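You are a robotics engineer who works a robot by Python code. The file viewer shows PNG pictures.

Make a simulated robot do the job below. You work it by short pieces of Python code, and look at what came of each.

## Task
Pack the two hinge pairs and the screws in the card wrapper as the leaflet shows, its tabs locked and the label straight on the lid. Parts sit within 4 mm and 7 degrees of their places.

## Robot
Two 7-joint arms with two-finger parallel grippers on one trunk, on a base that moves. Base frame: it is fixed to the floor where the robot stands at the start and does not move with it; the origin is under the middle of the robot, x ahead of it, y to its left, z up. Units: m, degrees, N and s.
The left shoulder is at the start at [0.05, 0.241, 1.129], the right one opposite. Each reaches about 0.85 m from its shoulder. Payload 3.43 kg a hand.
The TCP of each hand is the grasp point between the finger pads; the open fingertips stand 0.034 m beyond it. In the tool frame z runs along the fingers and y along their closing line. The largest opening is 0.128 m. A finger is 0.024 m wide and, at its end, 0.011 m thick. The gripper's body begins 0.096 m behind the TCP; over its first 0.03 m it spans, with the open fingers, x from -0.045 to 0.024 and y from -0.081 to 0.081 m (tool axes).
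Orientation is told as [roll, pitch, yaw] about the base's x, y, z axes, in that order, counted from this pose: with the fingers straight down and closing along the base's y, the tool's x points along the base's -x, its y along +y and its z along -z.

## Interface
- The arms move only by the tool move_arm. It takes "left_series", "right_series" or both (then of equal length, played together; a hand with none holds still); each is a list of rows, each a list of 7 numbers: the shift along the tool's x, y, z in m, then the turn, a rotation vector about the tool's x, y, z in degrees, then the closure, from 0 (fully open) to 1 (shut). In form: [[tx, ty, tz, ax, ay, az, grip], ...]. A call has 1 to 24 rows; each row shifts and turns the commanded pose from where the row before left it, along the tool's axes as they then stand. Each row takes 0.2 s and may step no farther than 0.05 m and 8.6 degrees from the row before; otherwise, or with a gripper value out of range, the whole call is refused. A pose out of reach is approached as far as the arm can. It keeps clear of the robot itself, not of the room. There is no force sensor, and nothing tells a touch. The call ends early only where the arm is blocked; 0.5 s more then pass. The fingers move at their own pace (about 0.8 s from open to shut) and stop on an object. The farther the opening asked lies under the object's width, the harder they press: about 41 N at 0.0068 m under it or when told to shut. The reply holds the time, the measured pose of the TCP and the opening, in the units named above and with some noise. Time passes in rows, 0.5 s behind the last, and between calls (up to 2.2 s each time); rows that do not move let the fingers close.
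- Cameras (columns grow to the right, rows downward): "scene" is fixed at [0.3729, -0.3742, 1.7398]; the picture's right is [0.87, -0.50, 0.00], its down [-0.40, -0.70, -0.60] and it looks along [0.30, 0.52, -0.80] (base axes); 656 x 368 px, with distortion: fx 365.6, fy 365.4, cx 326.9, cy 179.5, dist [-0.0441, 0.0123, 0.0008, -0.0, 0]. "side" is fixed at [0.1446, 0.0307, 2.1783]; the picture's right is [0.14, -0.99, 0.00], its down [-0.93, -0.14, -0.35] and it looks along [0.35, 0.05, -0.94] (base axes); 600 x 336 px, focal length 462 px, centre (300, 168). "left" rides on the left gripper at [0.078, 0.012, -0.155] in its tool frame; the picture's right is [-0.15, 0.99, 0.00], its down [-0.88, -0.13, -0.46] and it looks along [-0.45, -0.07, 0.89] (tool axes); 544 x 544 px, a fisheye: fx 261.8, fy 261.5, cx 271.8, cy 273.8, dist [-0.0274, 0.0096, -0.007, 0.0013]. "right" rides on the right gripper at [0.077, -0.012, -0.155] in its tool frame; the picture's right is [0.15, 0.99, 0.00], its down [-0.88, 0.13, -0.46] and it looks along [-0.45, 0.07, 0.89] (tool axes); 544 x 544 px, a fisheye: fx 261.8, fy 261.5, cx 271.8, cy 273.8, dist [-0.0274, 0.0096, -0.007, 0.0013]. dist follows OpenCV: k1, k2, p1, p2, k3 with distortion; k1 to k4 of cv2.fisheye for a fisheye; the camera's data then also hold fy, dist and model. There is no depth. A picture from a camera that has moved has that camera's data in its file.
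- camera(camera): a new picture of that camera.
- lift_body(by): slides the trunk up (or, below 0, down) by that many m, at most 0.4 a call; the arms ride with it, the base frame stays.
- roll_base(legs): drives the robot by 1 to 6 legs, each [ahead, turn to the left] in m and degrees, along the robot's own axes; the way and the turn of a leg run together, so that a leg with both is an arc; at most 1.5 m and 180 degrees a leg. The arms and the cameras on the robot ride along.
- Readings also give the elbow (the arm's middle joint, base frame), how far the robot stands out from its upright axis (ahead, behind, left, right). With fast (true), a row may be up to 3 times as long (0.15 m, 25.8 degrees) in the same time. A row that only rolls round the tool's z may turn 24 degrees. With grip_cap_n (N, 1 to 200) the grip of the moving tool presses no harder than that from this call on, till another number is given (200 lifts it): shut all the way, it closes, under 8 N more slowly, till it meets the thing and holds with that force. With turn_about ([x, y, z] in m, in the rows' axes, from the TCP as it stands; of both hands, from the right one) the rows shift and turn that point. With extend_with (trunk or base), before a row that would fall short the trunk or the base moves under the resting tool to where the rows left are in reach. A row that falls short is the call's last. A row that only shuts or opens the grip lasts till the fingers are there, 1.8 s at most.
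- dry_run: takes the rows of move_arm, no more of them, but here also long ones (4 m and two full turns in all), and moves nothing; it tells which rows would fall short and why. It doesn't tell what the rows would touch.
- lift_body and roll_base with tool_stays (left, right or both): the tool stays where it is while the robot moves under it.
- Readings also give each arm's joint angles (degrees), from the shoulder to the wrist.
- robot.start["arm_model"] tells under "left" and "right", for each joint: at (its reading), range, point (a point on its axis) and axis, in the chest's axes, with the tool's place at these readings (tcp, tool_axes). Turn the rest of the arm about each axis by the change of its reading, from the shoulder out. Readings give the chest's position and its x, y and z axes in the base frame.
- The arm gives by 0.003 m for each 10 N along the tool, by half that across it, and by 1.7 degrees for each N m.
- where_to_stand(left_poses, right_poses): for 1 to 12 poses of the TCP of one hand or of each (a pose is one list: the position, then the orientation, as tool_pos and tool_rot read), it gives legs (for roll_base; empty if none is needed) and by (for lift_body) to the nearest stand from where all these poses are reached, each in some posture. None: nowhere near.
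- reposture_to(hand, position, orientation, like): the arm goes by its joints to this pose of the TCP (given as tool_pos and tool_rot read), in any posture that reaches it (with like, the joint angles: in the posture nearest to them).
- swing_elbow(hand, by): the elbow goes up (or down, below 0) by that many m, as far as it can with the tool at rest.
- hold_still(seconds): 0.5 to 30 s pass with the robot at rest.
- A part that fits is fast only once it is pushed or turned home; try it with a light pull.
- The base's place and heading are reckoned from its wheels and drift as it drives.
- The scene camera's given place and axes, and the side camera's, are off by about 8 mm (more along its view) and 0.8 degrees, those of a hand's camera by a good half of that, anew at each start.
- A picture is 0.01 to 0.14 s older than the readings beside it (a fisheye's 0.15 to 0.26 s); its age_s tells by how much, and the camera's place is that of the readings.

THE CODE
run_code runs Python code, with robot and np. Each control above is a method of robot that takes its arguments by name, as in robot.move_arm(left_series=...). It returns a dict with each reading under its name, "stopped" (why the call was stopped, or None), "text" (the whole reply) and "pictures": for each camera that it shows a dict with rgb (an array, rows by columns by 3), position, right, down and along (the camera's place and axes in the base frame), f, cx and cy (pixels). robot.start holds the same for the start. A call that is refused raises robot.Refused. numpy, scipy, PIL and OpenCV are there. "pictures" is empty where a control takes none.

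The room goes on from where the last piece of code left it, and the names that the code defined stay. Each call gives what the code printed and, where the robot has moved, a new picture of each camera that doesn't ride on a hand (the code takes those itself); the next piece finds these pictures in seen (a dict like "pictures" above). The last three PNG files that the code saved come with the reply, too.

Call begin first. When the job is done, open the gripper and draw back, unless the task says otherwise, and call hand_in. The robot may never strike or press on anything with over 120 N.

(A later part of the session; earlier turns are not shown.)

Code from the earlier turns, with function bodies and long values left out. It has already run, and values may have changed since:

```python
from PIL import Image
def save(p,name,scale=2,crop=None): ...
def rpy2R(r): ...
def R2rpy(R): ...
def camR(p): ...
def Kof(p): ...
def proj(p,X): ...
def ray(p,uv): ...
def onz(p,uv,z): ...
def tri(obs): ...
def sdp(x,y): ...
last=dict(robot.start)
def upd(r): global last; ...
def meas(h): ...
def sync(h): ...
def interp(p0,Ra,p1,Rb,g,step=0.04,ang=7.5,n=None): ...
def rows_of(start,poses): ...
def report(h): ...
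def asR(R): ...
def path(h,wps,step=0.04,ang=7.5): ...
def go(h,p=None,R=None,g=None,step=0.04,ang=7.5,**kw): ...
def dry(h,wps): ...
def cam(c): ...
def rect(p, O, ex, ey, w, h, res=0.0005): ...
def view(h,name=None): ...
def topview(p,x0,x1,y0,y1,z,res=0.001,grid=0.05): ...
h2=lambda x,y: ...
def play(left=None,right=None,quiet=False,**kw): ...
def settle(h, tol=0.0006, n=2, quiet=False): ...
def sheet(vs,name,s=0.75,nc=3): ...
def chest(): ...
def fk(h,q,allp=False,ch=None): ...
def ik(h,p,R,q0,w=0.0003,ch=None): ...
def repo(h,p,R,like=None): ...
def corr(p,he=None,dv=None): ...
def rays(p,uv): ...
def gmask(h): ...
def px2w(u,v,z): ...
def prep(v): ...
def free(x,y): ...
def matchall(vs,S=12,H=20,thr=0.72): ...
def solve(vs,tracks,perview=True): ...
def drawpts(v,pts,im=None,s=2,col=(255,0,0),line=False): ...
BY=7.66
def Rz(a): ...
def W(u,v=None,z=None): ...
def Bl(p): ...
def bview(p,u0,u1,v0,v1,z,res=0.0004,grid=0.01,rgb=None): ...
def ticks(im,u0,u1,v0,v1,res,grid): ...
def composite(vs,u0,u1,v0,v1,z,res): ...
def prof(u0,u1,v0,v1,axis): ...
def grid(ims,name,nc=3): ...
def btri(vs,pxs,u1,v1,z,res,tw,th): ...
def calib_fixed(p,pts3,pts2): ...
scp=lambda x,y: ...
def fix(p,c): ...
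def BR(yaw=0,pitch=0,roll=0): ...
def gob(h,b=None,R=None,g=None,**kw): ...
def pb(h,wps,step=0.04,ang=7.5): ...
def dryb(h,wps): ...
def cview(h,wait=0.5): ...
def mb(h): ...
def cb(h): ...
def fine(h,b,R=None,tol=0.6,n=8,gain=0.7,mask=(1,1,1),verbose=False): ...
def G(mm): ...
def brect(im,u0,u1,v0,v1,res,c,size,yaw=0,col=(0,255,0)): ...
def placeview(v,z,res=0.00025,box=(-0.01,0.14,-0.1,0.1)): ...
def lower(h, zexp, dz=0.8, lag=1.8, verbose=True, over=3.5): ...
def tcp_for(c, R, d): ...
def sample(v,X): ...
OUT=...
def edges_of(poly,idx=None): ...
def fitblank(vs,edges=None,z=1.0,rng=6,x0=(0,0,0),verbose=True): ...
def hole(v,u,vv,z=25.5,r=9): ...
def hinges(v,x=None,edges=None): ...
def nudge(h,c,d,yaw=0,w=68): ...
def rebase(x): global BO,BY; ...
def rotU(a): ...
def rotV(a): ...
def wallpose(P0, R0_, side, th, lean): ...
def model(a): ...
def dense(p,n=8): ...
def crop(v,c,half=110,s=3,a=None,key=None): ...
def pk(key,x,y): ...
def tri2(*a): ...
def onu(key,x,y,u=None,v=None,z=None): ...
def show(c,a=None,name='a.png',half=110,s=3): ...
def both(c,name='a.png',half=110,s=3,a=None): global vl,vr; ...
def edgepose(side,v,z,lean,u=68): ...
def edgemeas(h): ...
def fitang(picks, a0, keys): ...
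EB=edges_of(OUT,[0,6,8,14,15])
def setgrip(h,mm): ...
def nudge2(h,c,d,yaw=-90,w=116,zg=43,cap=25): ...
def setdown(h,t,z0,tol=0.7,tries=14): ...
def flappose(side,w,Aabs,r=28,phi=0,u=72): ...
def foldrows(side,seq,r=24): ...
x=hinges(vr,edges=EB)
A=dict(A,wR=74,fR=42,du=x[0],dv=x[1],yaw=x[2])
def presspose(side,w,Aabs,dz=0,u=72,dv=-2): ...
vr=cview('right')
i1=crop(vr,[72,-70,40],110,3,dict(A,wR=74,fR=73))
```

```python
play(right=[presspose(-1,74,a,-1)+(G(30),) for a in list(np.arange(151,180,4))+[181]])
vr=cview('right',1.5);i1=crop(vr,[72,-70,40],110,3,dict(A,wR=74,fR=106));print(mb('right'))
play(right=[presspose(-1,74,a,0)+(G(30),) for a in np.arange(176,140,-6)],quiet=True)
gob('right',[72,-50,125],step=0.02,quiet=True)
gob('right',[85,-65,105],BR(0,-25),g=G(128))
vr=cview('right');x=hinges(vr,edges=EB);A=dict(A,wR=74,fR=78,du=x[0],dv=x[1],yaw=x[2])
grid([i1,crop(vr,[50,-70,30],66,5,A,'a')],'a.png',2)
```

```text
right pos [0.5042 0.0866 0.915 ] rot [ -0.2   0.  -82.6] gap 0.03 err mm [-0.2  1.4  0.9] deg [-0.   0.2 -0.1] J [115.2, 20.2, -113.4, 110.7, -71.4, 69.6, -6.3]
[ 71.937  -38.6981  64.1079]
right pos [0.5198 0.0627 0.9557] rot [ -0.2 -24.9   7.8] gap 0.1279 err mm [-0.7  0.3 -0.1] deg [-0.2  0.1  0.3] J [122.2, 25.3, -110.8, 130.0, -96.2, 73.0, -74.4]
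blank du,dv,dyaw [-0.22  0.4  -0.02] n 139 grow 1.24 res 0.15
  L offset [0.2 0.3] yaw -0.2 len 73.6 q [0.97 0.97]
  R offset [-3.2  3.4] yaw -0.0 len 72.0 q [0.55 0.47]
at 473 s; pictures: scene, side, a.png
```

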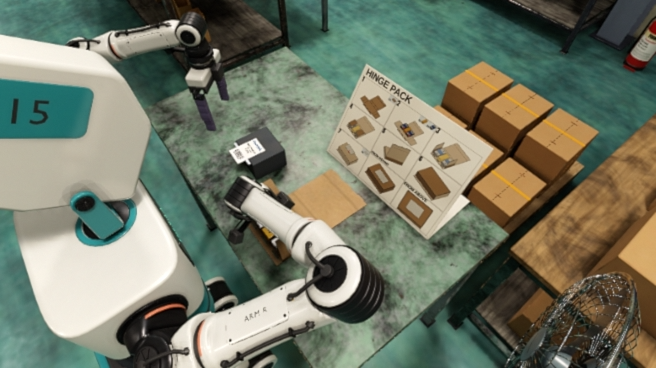

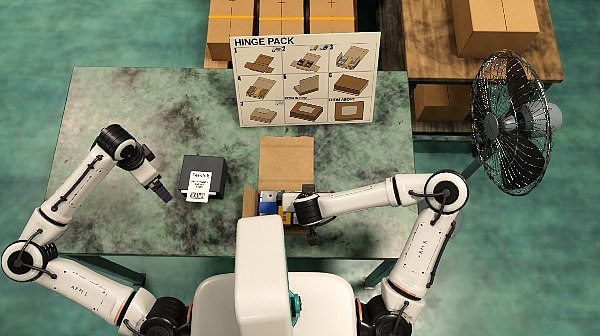

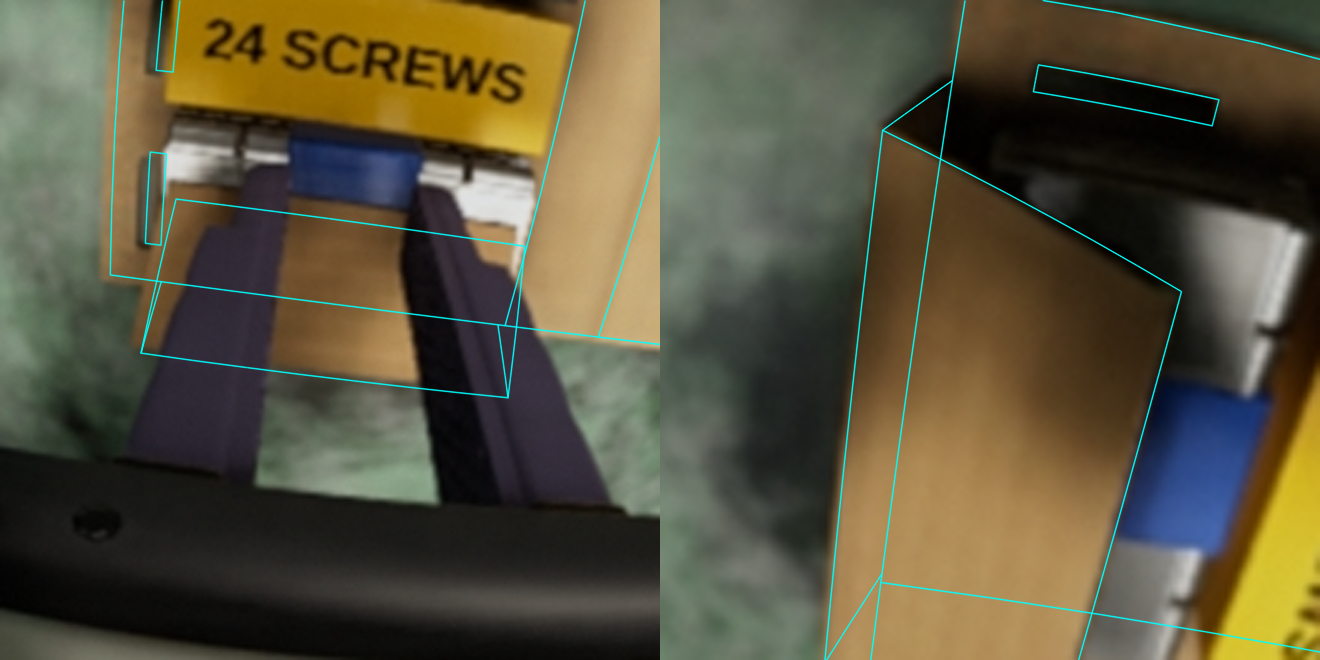

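```python
gob('right',[100,-330,190],BR(-20),quiet=True)
setgrip('left',30)
play(left=path('left',[(W(0.072,0.24,0.19),BR(0)),flappose(1,78.7,54,110),flappose(1,78.7,54,62)],0.02))
vl=cview('left');A.update(du=0,dv=0,yaw=0);i1=crop(vl,[72,100,50],110,3,A)
Image.fromarray(i1).save('a.png')
```

```text
left pos [0.4807 0.2693 0.9606] rot [-36.1   0.2   7.2] gap 0.0299 err mm [ 0.5 -0.4  1. ] deg [-0.1  0.2 -0.3] J [105.4, 62.9, -103.4, 120.0, 120.1, -58.7, 46.9]
at 480 s; pictures: scene, side, a.png
```

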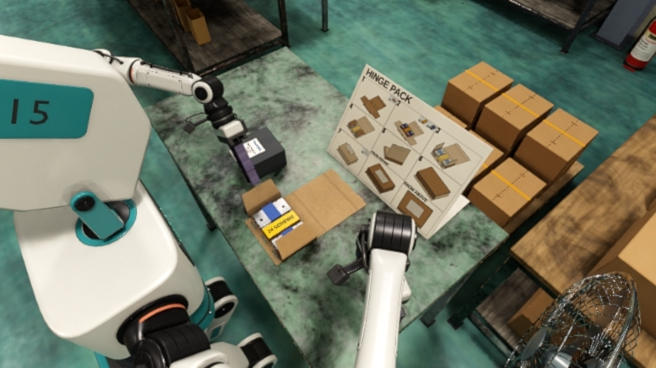

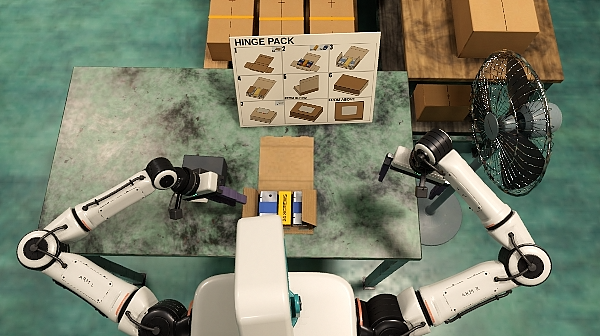

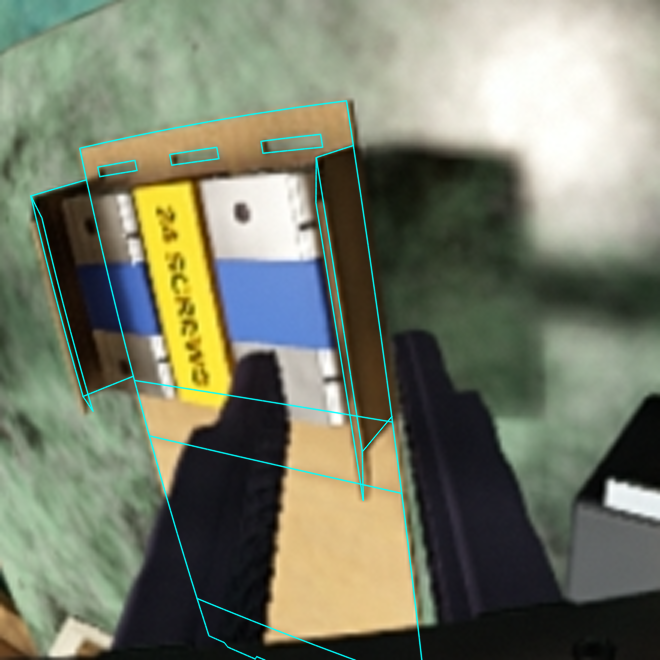

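```python
play(left=path('left',[flappose(1,78,54,24)],0.005),quiet=True)
setgrip('left',4.5)
play(left=foldrows(1,[(78-(a-54)*0.15,a) for a in np.arange(58,103,4)]))
ok=play(left=foldrows(1,[(71-(a-102)*0.25,a) for a in np.arange(106,139,4)]))
vl=cview('left',1);i1=crop(vl,[72,80,40],110,3,dict(A,wL=65,fL=70))
if ok:
    play(left=foldrows(1,[(65,134),(68,130),(71,126),(74,122),(76,118)]),quiet=True)
    setgrip('left',22)
    play(left=path('left',[flappose(1,76,118,75)],0.008),quiet=True)
    gob('left',[85,60,110],BR(0,-25),g=G(128))
    vl=cview('left');x=hinges(vl,edges=EB);A=dict(A,wL=77,fL=40,du=x[0],dv=x[1],yaw=x[2])
    grid([i1,crop(vl,[50,70,30],66,5,A,'a')],'a.png',2)
```

```text
left pos [0.4899 0.2057 0.9377] rot [12.  -0.1  7.5] gap 0.0041 err mm [ 1.3 -0.1  0.2] deg [ 0.  -0.1  0. ] J [117.3, 14.2, -111.4, 105.8, 111.0, -82.4, 81.4]
left pos [0.4932 0.1807 0.9187] rot [48.1  0.2  7.3] gap 0.0041 err mm [1.2 1.4 1. ] deg [ 0.1  0.2 -0.2] J [108.0, -17.5, -119.1, 77.6, 111.1, -109.8, 82.3]
left pos [0.5039 0.1888 0.9641] rot [ -0.2 -25.3   7.2] gap 0.1278 err mm [-0.3  2.4  3.3] deg [-0.1 -0.3 -0.3] J [119.0, 21.4, -106.1, 125.9, 83.9, -75.1, 103.1]
blank du,dv,dyaw [0.69 1.26 0.11] n 127 grow 0.89 res 0.13
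  L offset [ 0.1 -0.1] yaw -0.5 len 72.2 q [0.98 0.91]
  R offset [0.6 1.3] yaw -0.2 len 72.0 q [0.94 0.97]
at 495 s; pictures: scene, side, a.png
```

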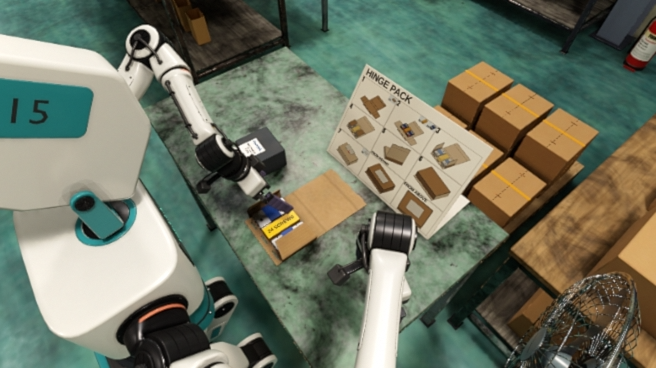

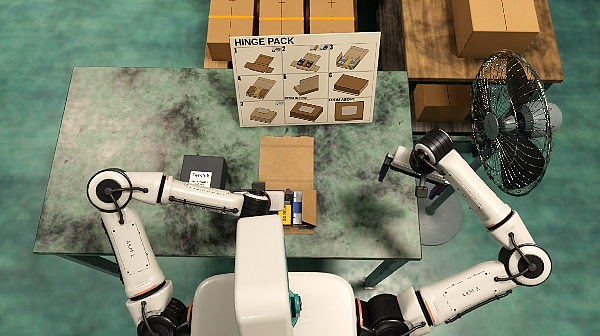

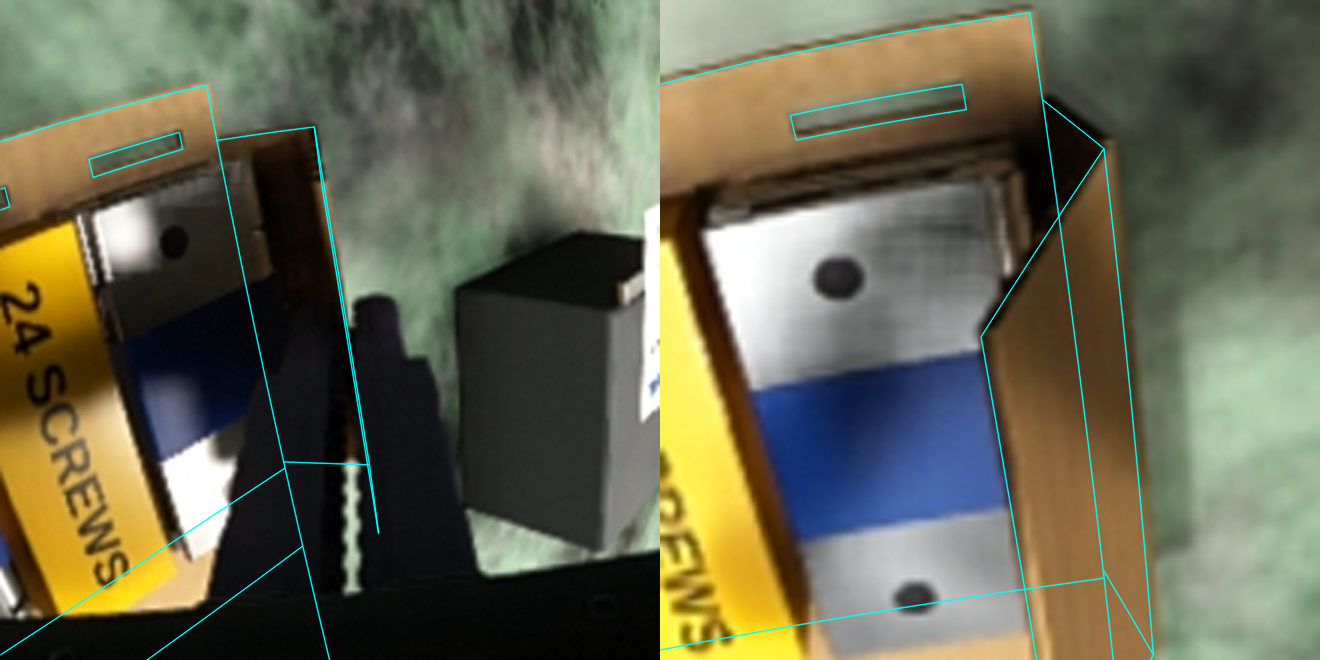

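```python
gob('left',[72,70,135],BR(-90),quiet=True);setgrip('left',30)
pp=lambda a,dz:presspose(1,76,a,dz,dv=-1)+(G(30),)
play(left=path('left',[pp(116,8)],0.006))
play(left=[pp(116,dz) for dz in(4,1,-1)]+[pp(a,-1) for a in np.arange(120,150,4)])
play(left=[pp(a,-1) for a in list(np.arange(152,181,4))+[181.5]])
vl=cview('left',1.5);i1=crop(vl,[72,70,40],110,3,dict(A,wL=76,fL=105));print(mb('left'))
play(left=[pp(a,0) for a in np.arange(176,140,-6)],quiet=True)
gob('left',[72,50,125],step=0.02,quiet=True)
gob('left',[85,0,100],BR(0,-25),g=G(128))
vl=cview('left');x=hinges(vl,edges=EB);A=dict(A,wL=76,fL=77,du=x[0],dv=x[1],yaw=x[2])
grid([i1,crop(vl,[60,0,30],110,3,A,'a')],'a.png',2)
```

```text
left pos [0.4896 0.1935 0.9715] rot [  0.1   0.  -82.6] gap 0.0298 err mm [-0.7  0.9  2.7] deg [ 0.  -0.1 -0.1] J [110.8, 24.0, -98.3, 108.9, 108.1, -84.5, -9.0]
left pos [0.491  0.1724 0.9419] rot [  0.1   0.  -82.5] gap 0.0297 err mm [-1.9 -0.1  0.4] deg [ 0.  -0.1  0. ] J [108.3, 20.0, -100.5, 107.7, 105.3, -81.2, -6.7]
left pos [0.4949 0.1657 0.9154] rot [  0.1   0.  -82.6] gap 0.0298 err mm [1.  0.6 1.4] deg [ 0.  -0.1 -0.1] J [105.4, 18.3, -102.3, 107.0, 102.1, -78.9, -5.7]
[72.9726 40.8407 64.5079]
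left pos [0.5132 0.1284 0.9522] rot [  0.  -25.2   7.7] gap 0.1278 err mm [1.2 1.5 1.4] deg [ 0.  -0.2  0.2] J [119.4, 8.4, -106.9, 117.3, 86.0, -73.1, 107.6]
blank du,dv,dyaw [-0.22  0.74  0.01] n 141 grow 0.88 res 0.17
  L offset [0.  0.2] yaw -0.3 len 72.0 q [0.98 0.96]
  R offset [0.7 1.4] yaw -0.0 len 72.2 q [0.94 0.92]
at 513 s; pictures: scene, side, a.png
```

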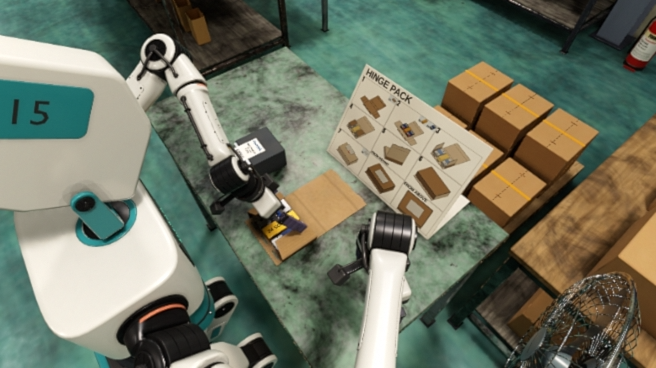

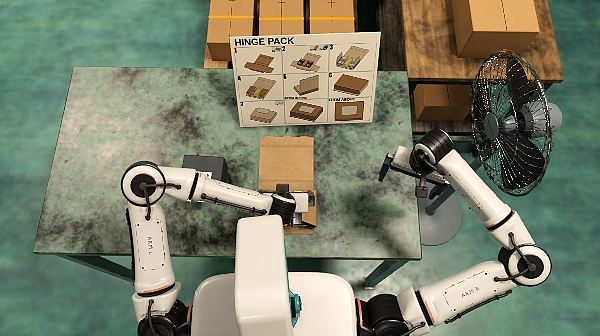

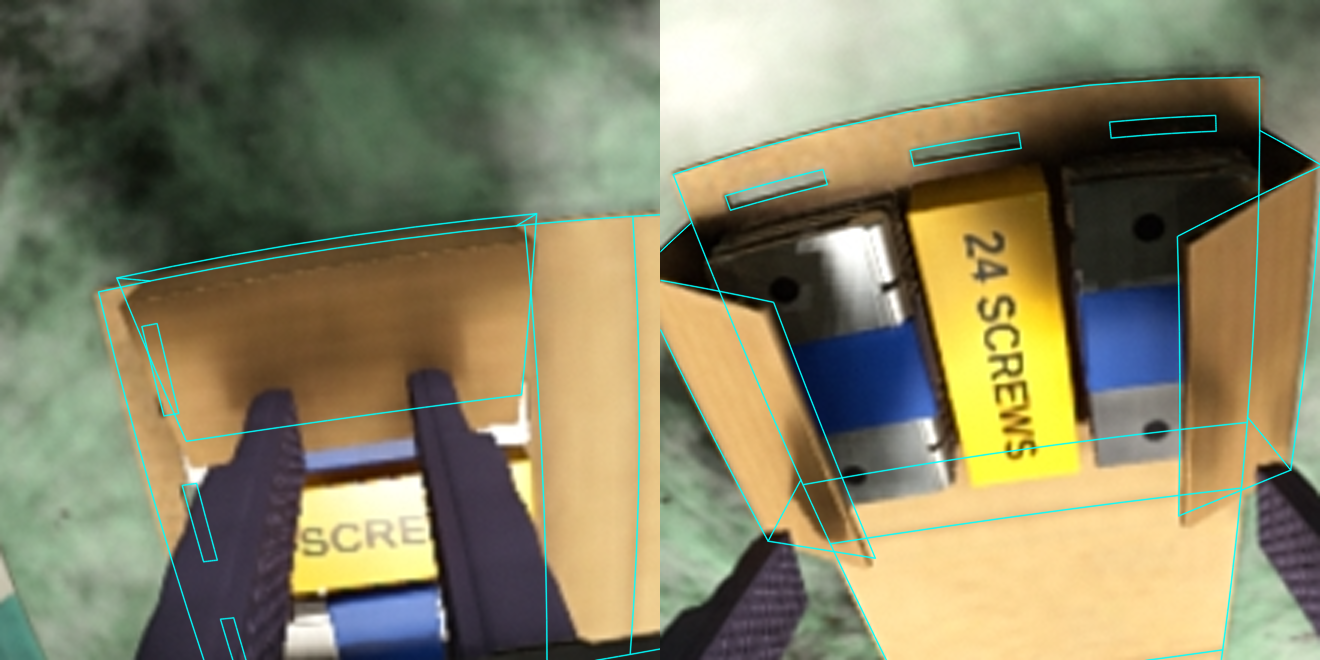

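```python
A=fitang([('a',1184,242,(4,2)),('a',1183,524,(4,3)),('a',1318,166,(4,1)),('a',1290,468,(4,4)),('a',770,303,(6,2)),('a',872,564,(6,3)),('a',768,541,(6,4))],A,['wL','fL','wR','fR'])
gob('left',[72,-70,125],BR(-90));v=cview('left');x=fitblank([v],z=2,edges=EB)
Image.fromarray(placeview(v,25.5)).save('a.png')
gob('left',[90,120,150],BR(-90))
```

```text
{'wL': np.float64(77.6), 'fL': np.float64(71.1), 'wR': np.float64(74.5), 'fR': np.float64(75.6)} res [ 0.1 -0.   0.1 -0.3  0.3 -0.2 -0.6  0.7 -0.1  0.8  0.3 -0.8  0.1 -0.1]
left pos [0.5079 0.0552 0.9764] rot [ -0.1   0.  -82.7] gap 0.1278 err mm [-0.3 -0.6  0.6] deg [-0.   0.1 -0.2] J [109.0, -1.4, -94.9, 87.3, 109.4, -85.9, -4.7]
blank du,dv,dyaw [0.47 1.18 0.09] n 175 grow 0.89 res 0.11
left pos [0.4993 0.2446 1.0003] rot [  0.   -0.3 -82.6] gap 0.1278 err mm [-2.1 -1.9 -0.5] deg [-0.3 -0.  -0.1] J [110.9, 32.6, -94.6, 108.5, 108.8, -90.7, -16.3]
at 518 s; pictures: scene, side, a.png
```

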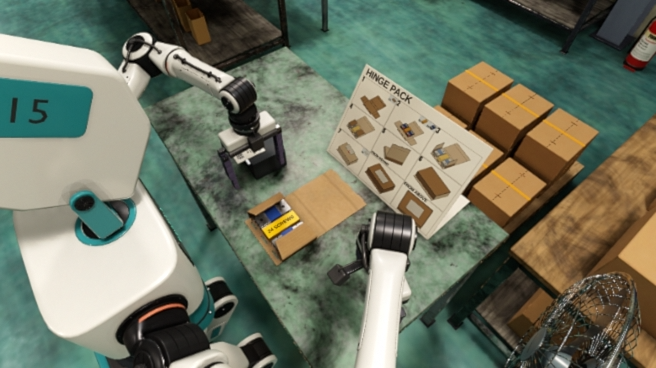

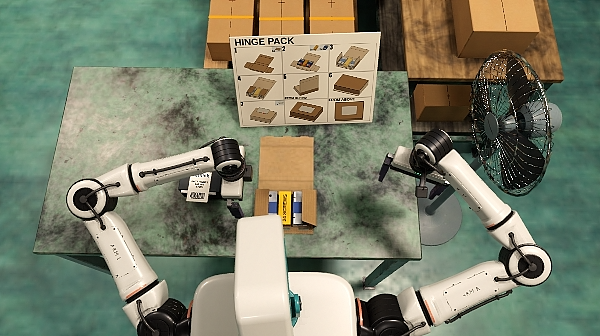

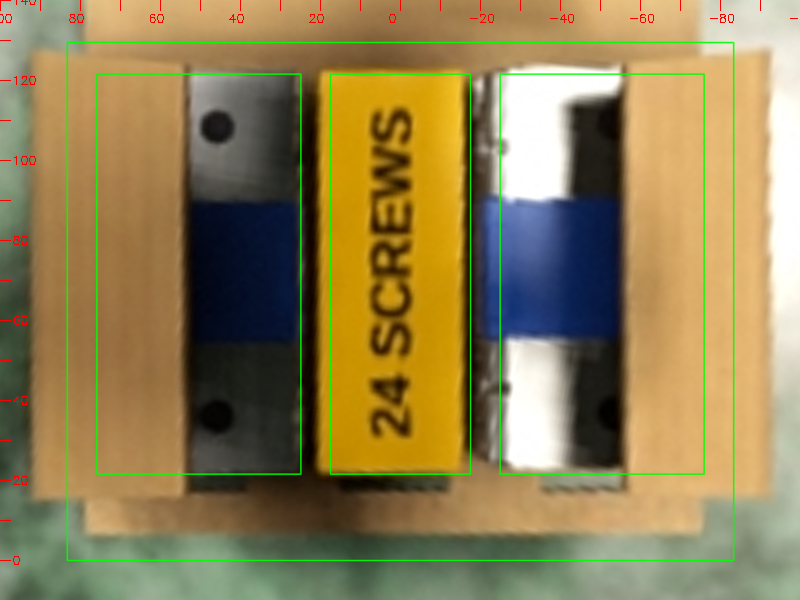

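```python
A.update(du=0,dv=0,yaw=0,b=0,l=0,f=0)
Rl=rotV(2.5)@BR(-90)
print(Rz(BY).T@Rl)
def padpose(u,z,R,gap,v=0):  # far finger's pad bottom edge at (u,z)
    sgn=1 if (Rz(BY).T@R[:,1])[0]>0 else -1
    return W(u/1000,v/1000,z/1000)-R@np.array([0,sgn*gap/2000,0.034]),R
setgrip('right',110)
dry('right',[(W(0.2,-0.1,0.15),BR(-90)),padpose(318,40,Rl,110),padpose(318,0,Rl,110)])
play(left=pb('left',[([240,210,130],BR(-90,-30))],0.03))
play(right=path('right',[(W(0.2,-0.12,0.16),BR(-90)),padpose(319,60,Rl,110)],0.03))
play(right=path('right',[padpose(319,12,Rl,110)],0.01))
both([280,0,10],a=A);print(mb('right'));fitblank([vr],z=2,edges=edges_of(OUT,[6,7,8]))
```

```text
[[ 0.      0.999  -0.0436]
 [ 1.     -0.      0.    ]
 [-0.     -0.0436 -0.999 ]]
every row is in reach
left pos [0.636  0.3551 0.9791] rot [ -0.3 -30.  -82.3] gap 0.1278 err mm [-2.5 -0.1 -1.7] deg [-0.   0.3  0.1] J [94.9, 43.9, -87.8, 73.8, 118.4, -82.0, -61.7]
right pos [0.6903 0.1504 0.9447] rot [ -2.7  -0.1 -82.2] gap 0.1101 err mm [-0.7  0.1 -2.5] deg [-0.1  0.2  0.3] J [105.8, -3.6, -116.6, 43.5, -57.3, 85.9, -47.3]
right pos [0.6914 0.1507 0.8987] rot [ -2.6  -0.2 -82.3] gap 0.1101 err mm [ 0.4  0.4 -0.5] deg [-0.2  0.1  0.2] J [101.9, -3.1, -117.8, 45.4, -59.4, 81.1, -46.2]
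[265.9481   0.3431  47.4079]
blank du,dv,dyaw [-2.07 -1.04  0.2 ] n 154 grow 1.26 res 0.16
at 526 s; pictures: scene, side, a.png
```

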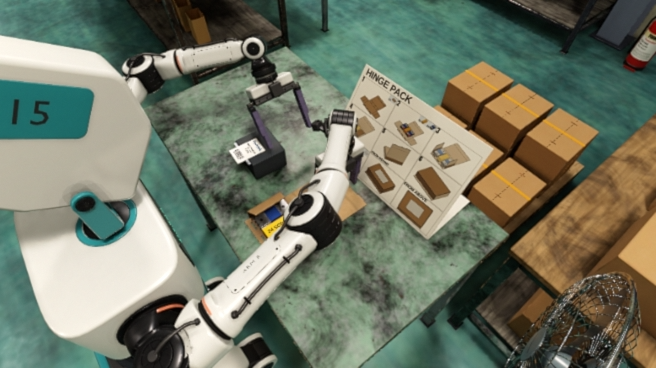

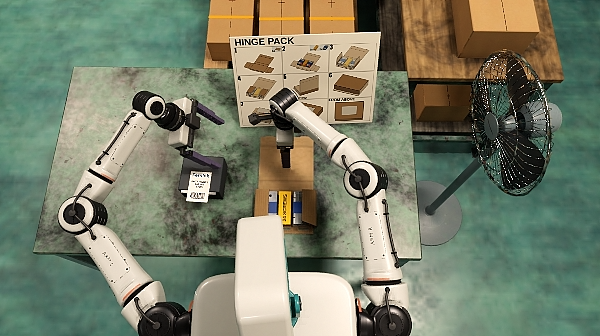

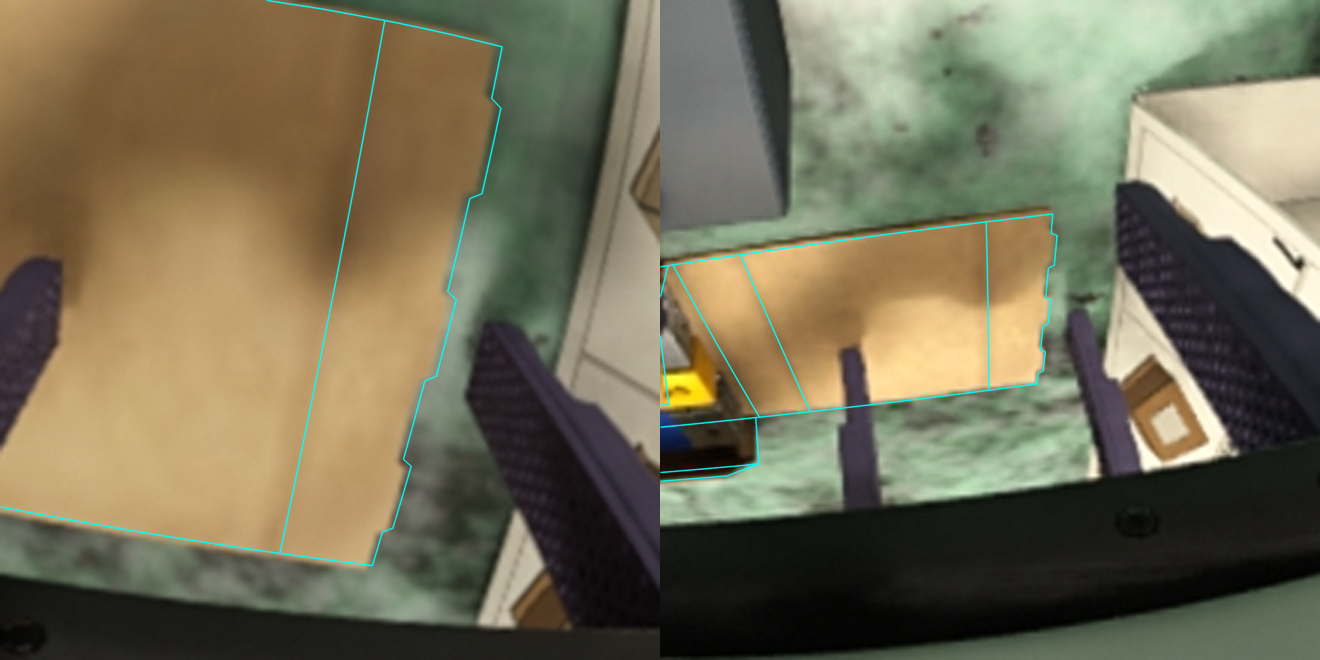

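```python
play(right=path('right',[padpose(318,3,Rl,110)],0.003),quiet=True)
lower('right',36,dz=0.8,lag=1.2,over=2.4)
b=cb('right');b[2]=mb('right')[2]-0.8;gob('right',b,quiet=True);print(mb('right'))
def padmeas(h):
    p,R=meas(h);sgn=1 if (Rz(BY).T@R[:,1])[0]>0 else -1
    return np.round(Bl(p+R@np.array([0,sgn*last[h+'_finger_gap']/2,0.034]))*1000,1)
print(padmeas('right'))
g_t=110-2*(padmeas('right')[0]-310)
go('right',g=G(g_t),grip_cap_n=2,quiet=True)
for i in range(3):
    go('right',quiet=True);print(g_t,last['right_finger_gap'],padmeas('right'))
both([280,0,10],a=A)
```

```text
[264.5   0.   38.6] [264.4   0.2  38.5]
[264.5   0.   37.8] [264.4   0.2  38.4]
[264.5   0.   37. ] [264.    1.2  35.3]
[264.5   0.   36.2] [262.8  -0.1  35.5]
[264.5   0.   35.4] [262.7  -0.   35.4]
[264.5   0.   34.6] [262.5  -0.   35.1]
[264.5   0.   33.8] [262.6  -0.   35. ]
[262.5721  -0.0217  35.0079]
[316.    0.2  -1.1]
98.0 0.0981 [310.7   0.3   0.4]
98.0 0.0981 [310.7   0.3   0.4]
98.0 0.0981 [310.7   0.3   0.4]
at 535 s; pictures: scene, side, a.png
```

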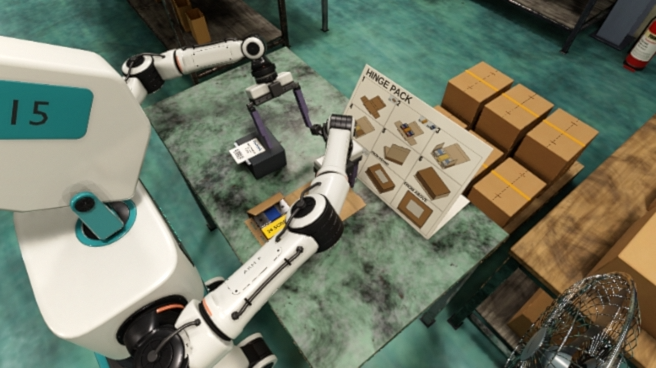

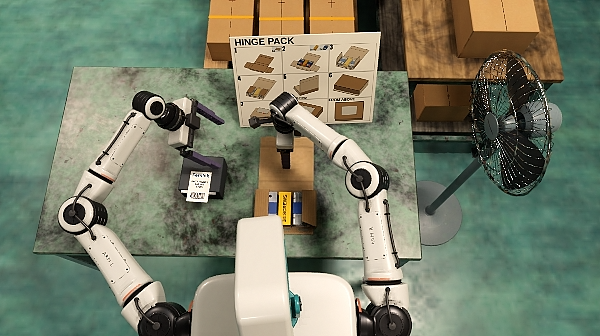

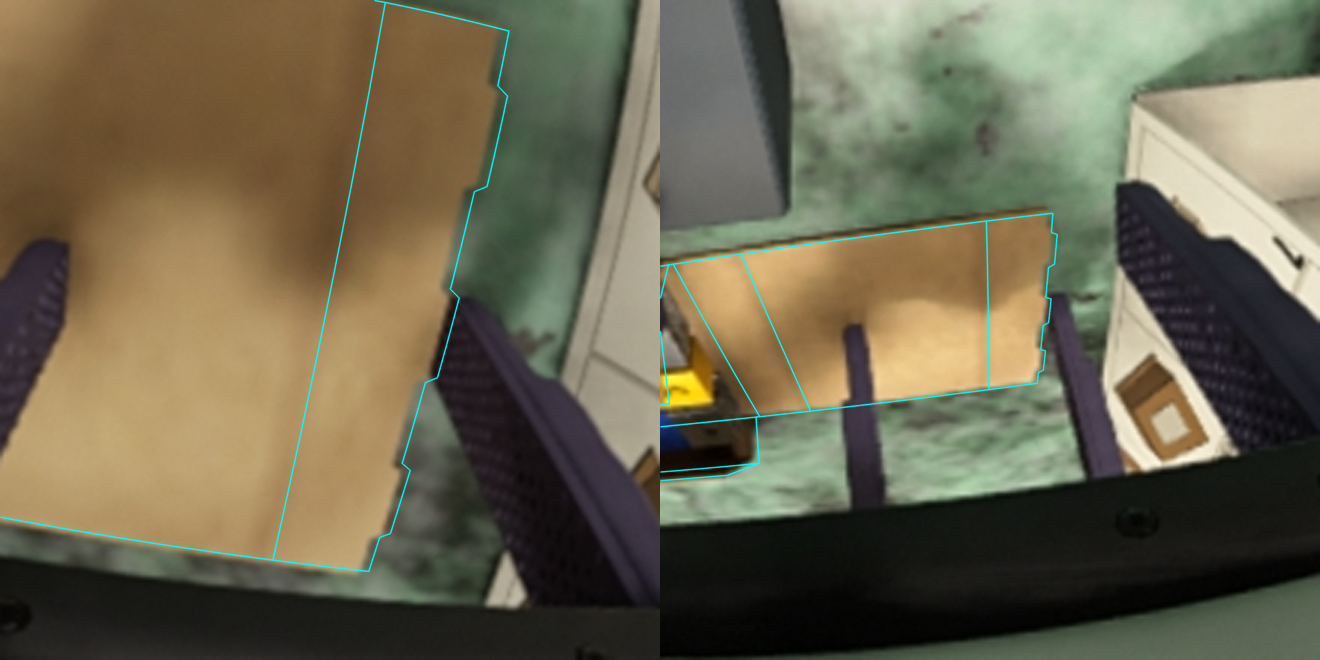

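```python
b=cb('right');b[2]-=0.9;gob('right',b,quiet=True);print(padmeas('right'))
go('right',g=G(88),quiet=True)
for i in range(3):
    go('right',quiet=True);print(last['right_finger_gap'],padmeas('right'))
both([280,0,10],a=A)
```

```text
[310.7   0.3   0.4]
0.0877 [305.2   0.3  -0.2]
0.0877 [305.2   0.3  -0.2]
0.0877 [305.2   0.3  -0.2]
at 539 s; pictures: scene, side, a.png
```

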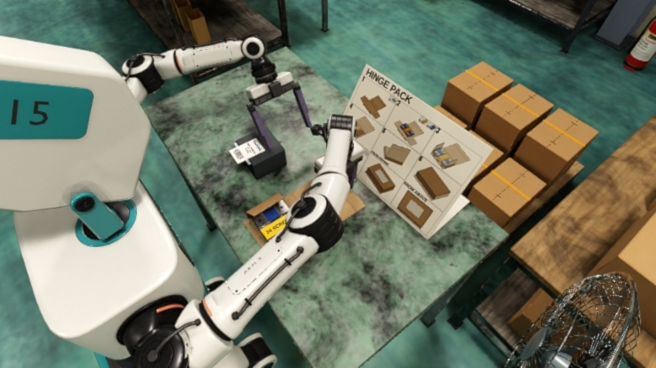

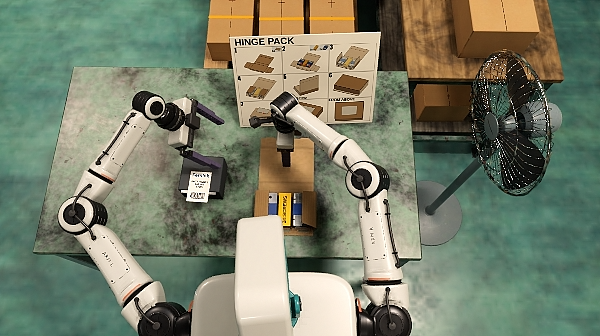

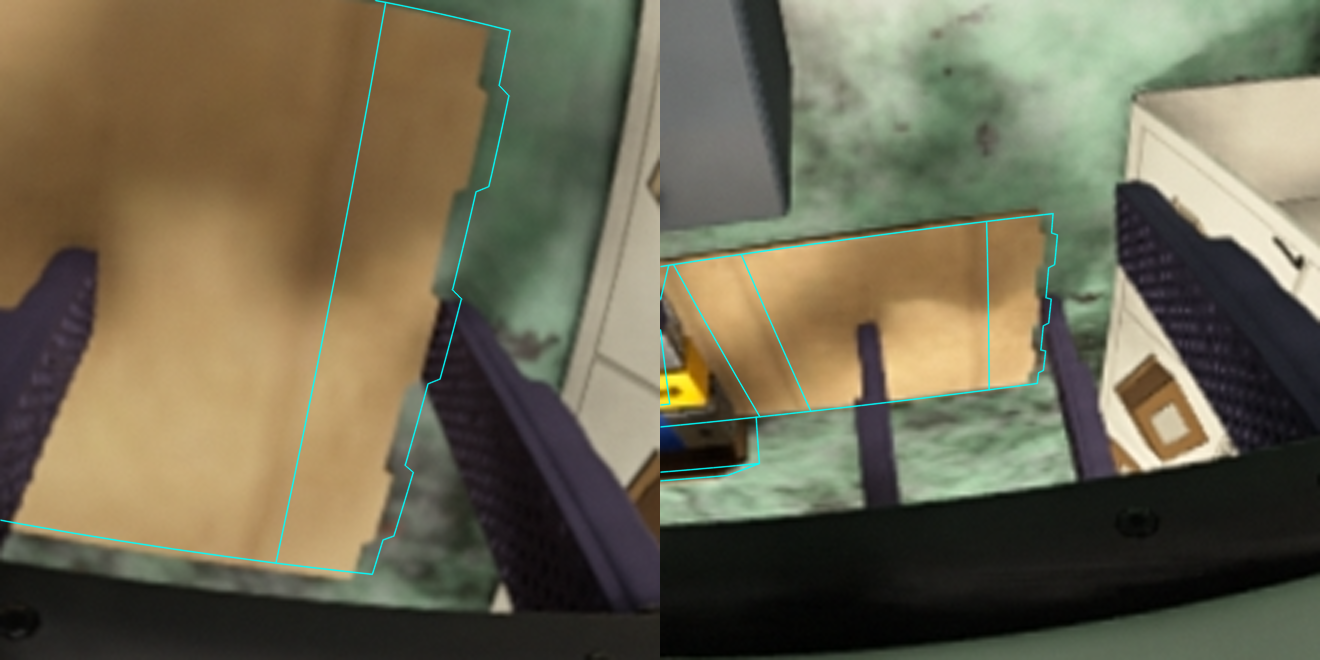

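```python
b0=cb('right');b0[2]=mb('right')[2]
ps=[(W((b0+[du,0,dz])/1000),Rl,G(88)) for dz,du in((1,-1.2),(3,-2.4),(6,-3.6),(10,-5),(15,-6.4),(20,-7.8),(26,-9.3),(32,-11))]
play(right=ps);print(padmeas('right'))
A['du']=-7
both([260,0,20],a=A)
```

```text
right pos [0.6771 0.1496 0.9155] rot [ -2.5   0.  -82.4] gap 0.0877 err mm [-2.   0.9 -2.7] deg [0.  0.  0.1] J [105.5, -0.8, -118.2, 52.2, -58.0, 80.2, -42.8]
[294.    1.2  28.8]
at 542 s; pictures: scene, side, a.png
```

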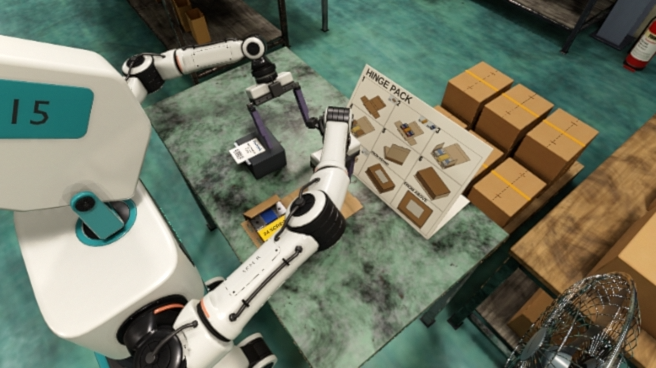

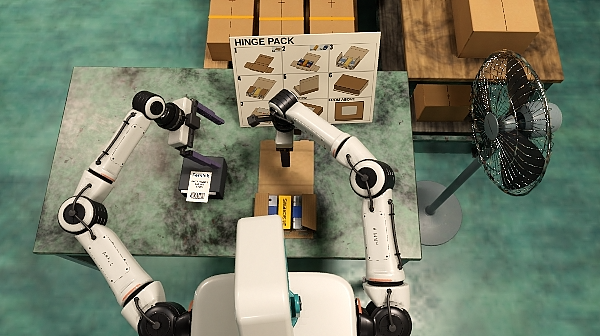

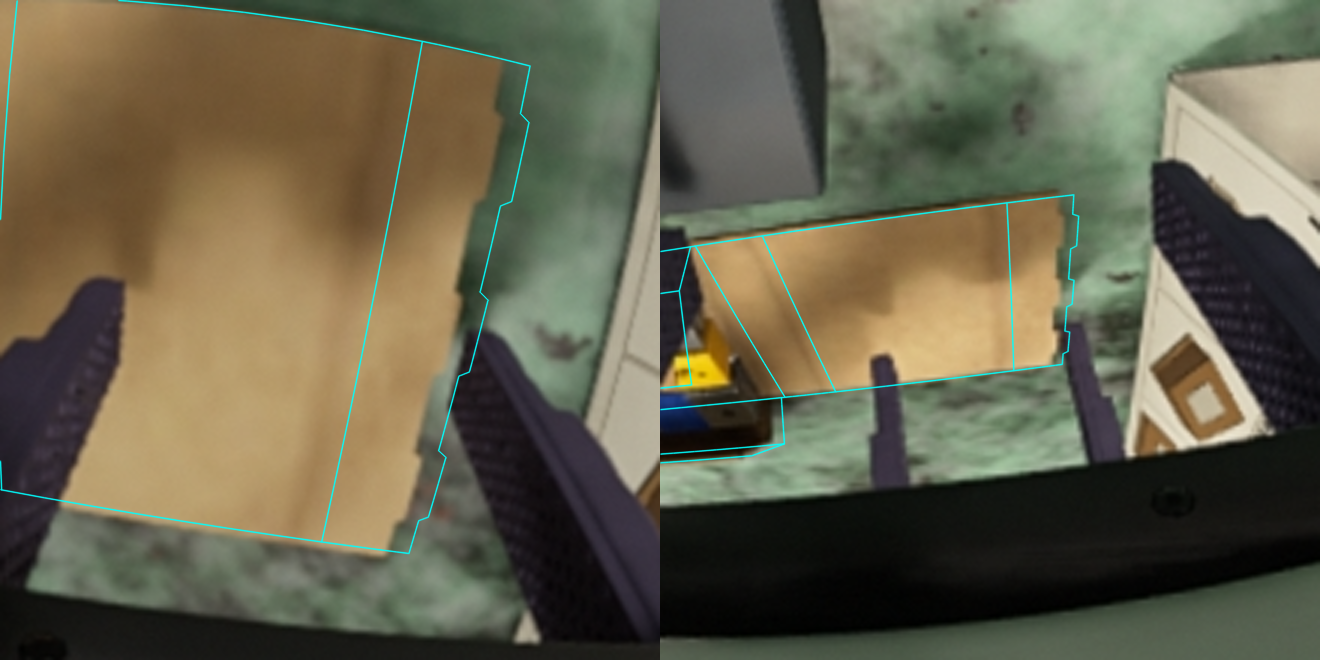

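```python
gob('right',[190,0,110],Rl,g=G(110),grip_cap_n=200)
rebase([-14,0,0])
v=cview('right');x=fitblank([v],z=2,edges=edges_of(OUT,[0,6,8,14,15]));x2=fitblank([cview('left',0)],z=2,edges=edges_of(OUT,[6,8,14,15]))
gob('right',[100,-20,130],Rl);v=cview('right');x=fitblank([v],z=2,edges=EB);A.update(du=x[0],dv=x[1],yaw=x[2])
Image.fromarray(placeview(v,25.5)).save('a.png')
def scoop(u,v,z,lean,gap,pitch=0):  # left hand; lower finger's pad tip at (u,v,z)
    R=rotV(-pitch)@rotU(-lean)@BR(0)
    return W(u/1000,v/1000,z/1000)-R@np.array([0,gap/2000,0.034]),R
dry('left',[scoop(275,140,100,55,50),scoop(275,100,12,55,50),scoop(275,65,12,55,50)])
```

```text
right pos [0.6142 0.1451 0.9582] rot [ -2.5   0.  -82.4] gap 0.11 err mm [-1.9  4.6 -2.6] deg [0.  0.  0.1] J [114.7, 5.9, -115.6, 73.1, -56.9, 78.7, -30.9]
blank du,dv,dyaw [-1.22 -0.09 -0.21] n 151 grow 1.2 res 0.17
blank du,dv,dyaw [ 1.71  4.58 -0.26] n 103 grow 0.9 res 0.26
right pos [0.5166 0.1095 0.9787] rot [ -2.2   0.2 -82.3] gap 0.11 err mm [ 1.   2.3 -2.1] deg [ 0.2 -0.3  0.2] J [124.6, 15.3, -114.0, 101.0, -56.2, 73.2, -15.6]
blank du,dv,dyaw [ 0.25  0.69 -0.17] n 130 grow 0.91 res 0.12
every row is in reach
at 545 s; pictures: scene, side, a.png
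```

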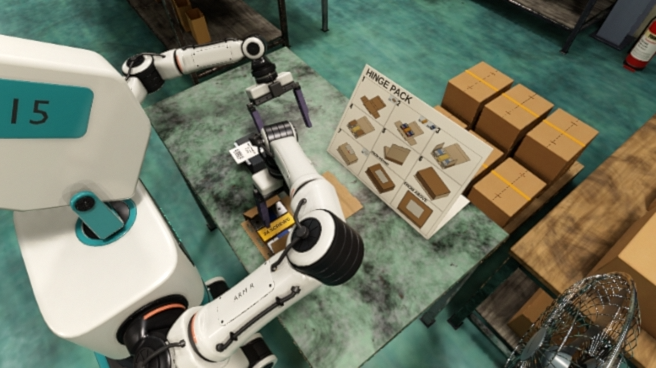

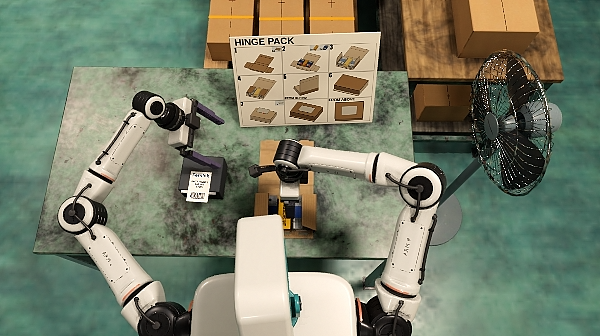

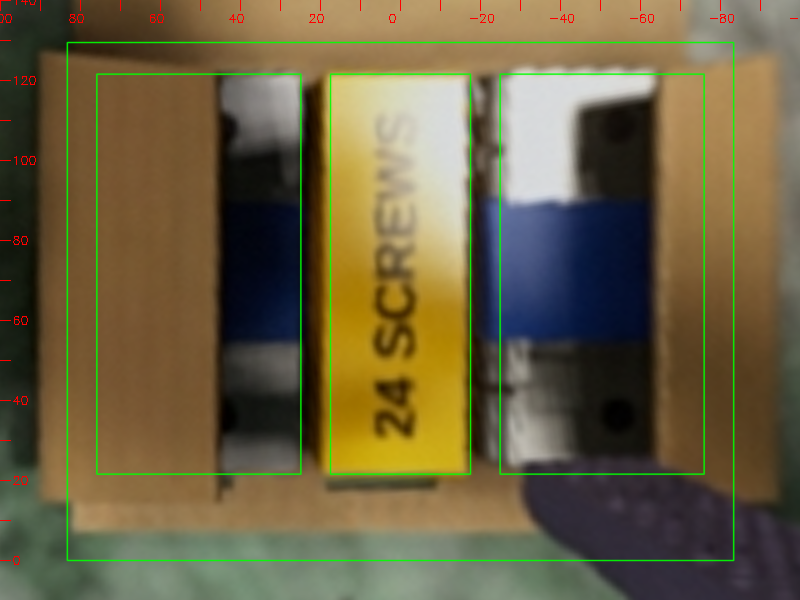

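```python
rebase([-0.3,0.5,-0.17]);A.update(du=0,dv=0,yaw=0)
Rl2=rotV(2.5)@BR(-270)
setgrip('left',50)
play(right=path('right',[(W(0.17,-0.06,0.16),BR(-100)),(W(0.18,-0.08,0.16),BR(-180)),(W(0.22,-0.04,0.14),BR(-265)),padpose(319,50,Rl2,110)],0.03))
play(left=path('left',[(W(0.27,0.22,0.17),BR(-40,-10)),scoop(272,170,110,45,50),scoop(272,135,50,55,50)],0.015))
play(right=path('right',[padpose(319,10,Rl2,110)],0.01))
both([280,40,10],a=A);print(padmeas('right'));fitblank([vr],z=2,edges=edges_of(OUT,[6,7,8]))
```

```text
right pos [0.6757 0.1462 0.9359] rot [ 2.8  0.  97.2] gap 0.11 err mm [-1.2 -2.  -1.3] deg [-0.   0.3 -0.1] J [111.4, -3.0, -127.6, 52.3, -46.4, 78.2, 134.0]
left pos [0.6634 0.2948 0.9392] rot [-55.1  -0.1   7.1] gap 0.0496 err mm [-1.1 -1.5 -1.6] deg [-0.1 -0.1 -0.2] J [82.3, 40.8, -87.0, 65.5, 139.7, -69.0, 9.8]
right pos [0.6744 0.1476 0.8951] rot [ 2.6  0.1 97.3] gap 0.11 err mm [-2.5 -0.6 -2.1] deg [-0.1  0.1  0. ] J [107.1, -2.5, -126.9, 53.6, -50.4, 74.6, 135.7]
[316.3  -0.    8.1]
blank du,dv,dyaw [-0.93  0.83  0.26] n 160 grow 1.4 res 0.17
at 559 s; pictures: scene, side, a.png
```

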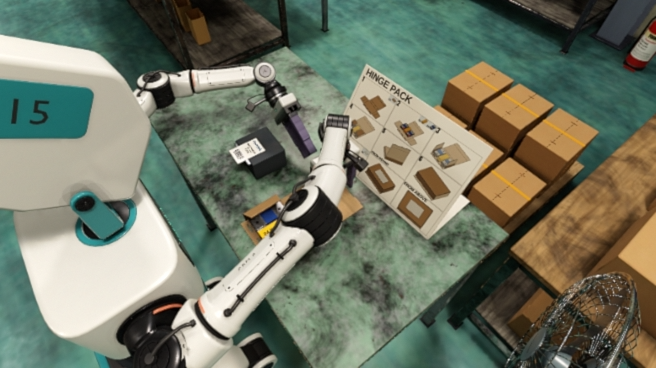

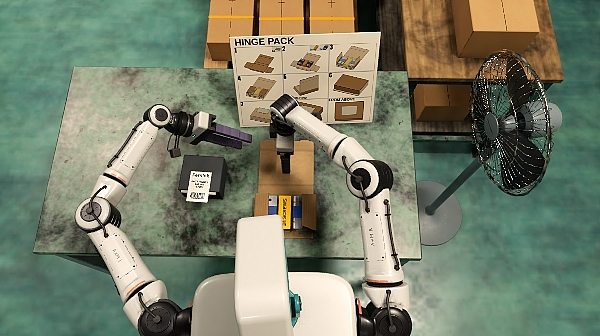

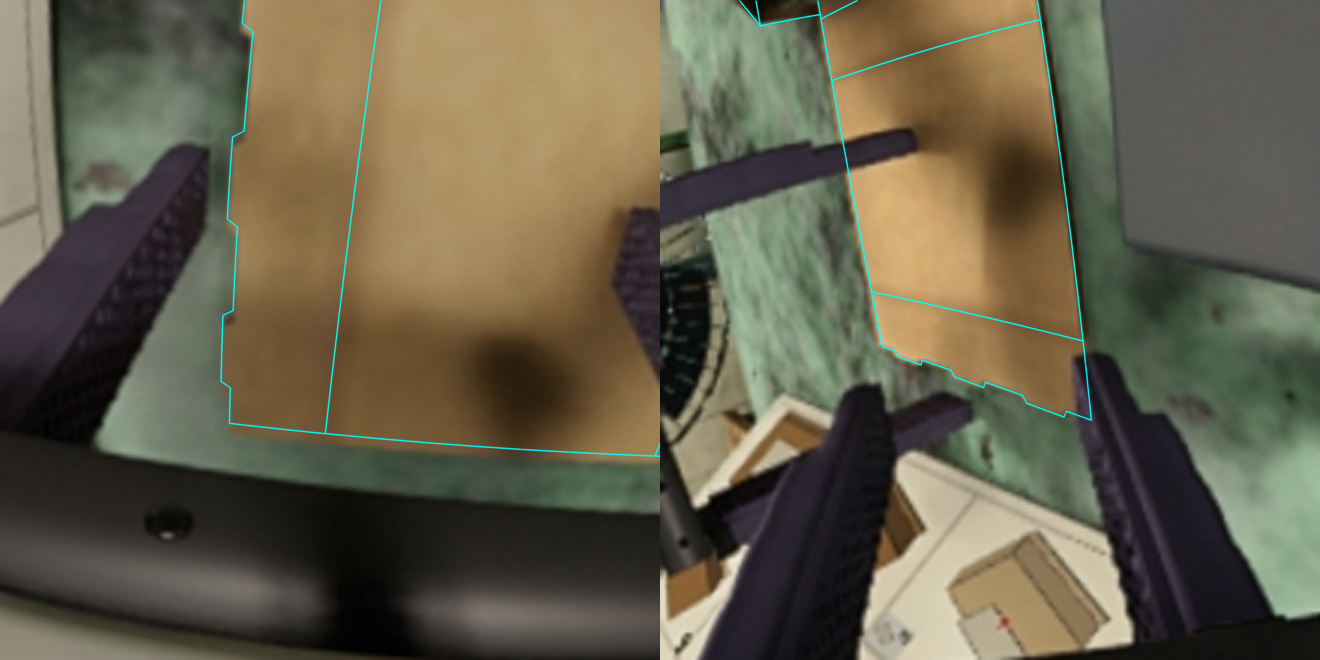

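```python
play(left=path('left',[scoop(272,104,15,55,50)],0.006))
play(right=path('right',[padpose(319,3,Rl2,110)],0.003),quiet=True)
lower('right',35.5,dz=0.8,lag=1.4,over=2.4)
print(padmeas('right'))
g_t=110-2*(padmeas('right')[0]-307)
go('right',g=G(g_t),grip_cap_n=1,quiet=True)
for i in range(5):
    print(last['clock'],g_t,last['right_finger_gap'],padmeas('right'));go('right',quiet=True)
both([280,40,10],a=A)
```

```text
left pos [0.668  0.2663 0.9056] rot [-55.    0.    7.1] gap 0.0496 err mm [-0.4  0.8 -0.2] deg [ 0.  -0.  -0.2] J [78.8, 37.9, -86.9, 66.0, 137.9, -64.4, 9.7]
[265.5  -0.   38.6] [263.    2.   37.4]
[265.5  -0.   37.8] [264.4   0.9  36.7]
[265.5  -0.   37. ] [264.6   1.1  36.5]
[265.5  -0.   36.2] [264.7   1.   36.5]
[265.5  -0.   35.4] [264.6   1.1  36.3]
[265.5  -0.   34.6] [264.4   1.   36.1]
[317.9   1.1  -0.1]
570.4 88.20000000000005 0.097 [311.9   1.8  -1. ]
571.0 88.20000000000005 0.097 [311.9   1.8  -1. ]
571.7 88.20000000000005 0.097 [311.9   1.8  -1. ]
572.3 88.20000000000005 0.097 [311.9   1.8  -1. ]
572.9 88.20000000000005 0.097 [311.9   1.8  -1. ]
at 576 s; pictures: scene, side, a.png
```

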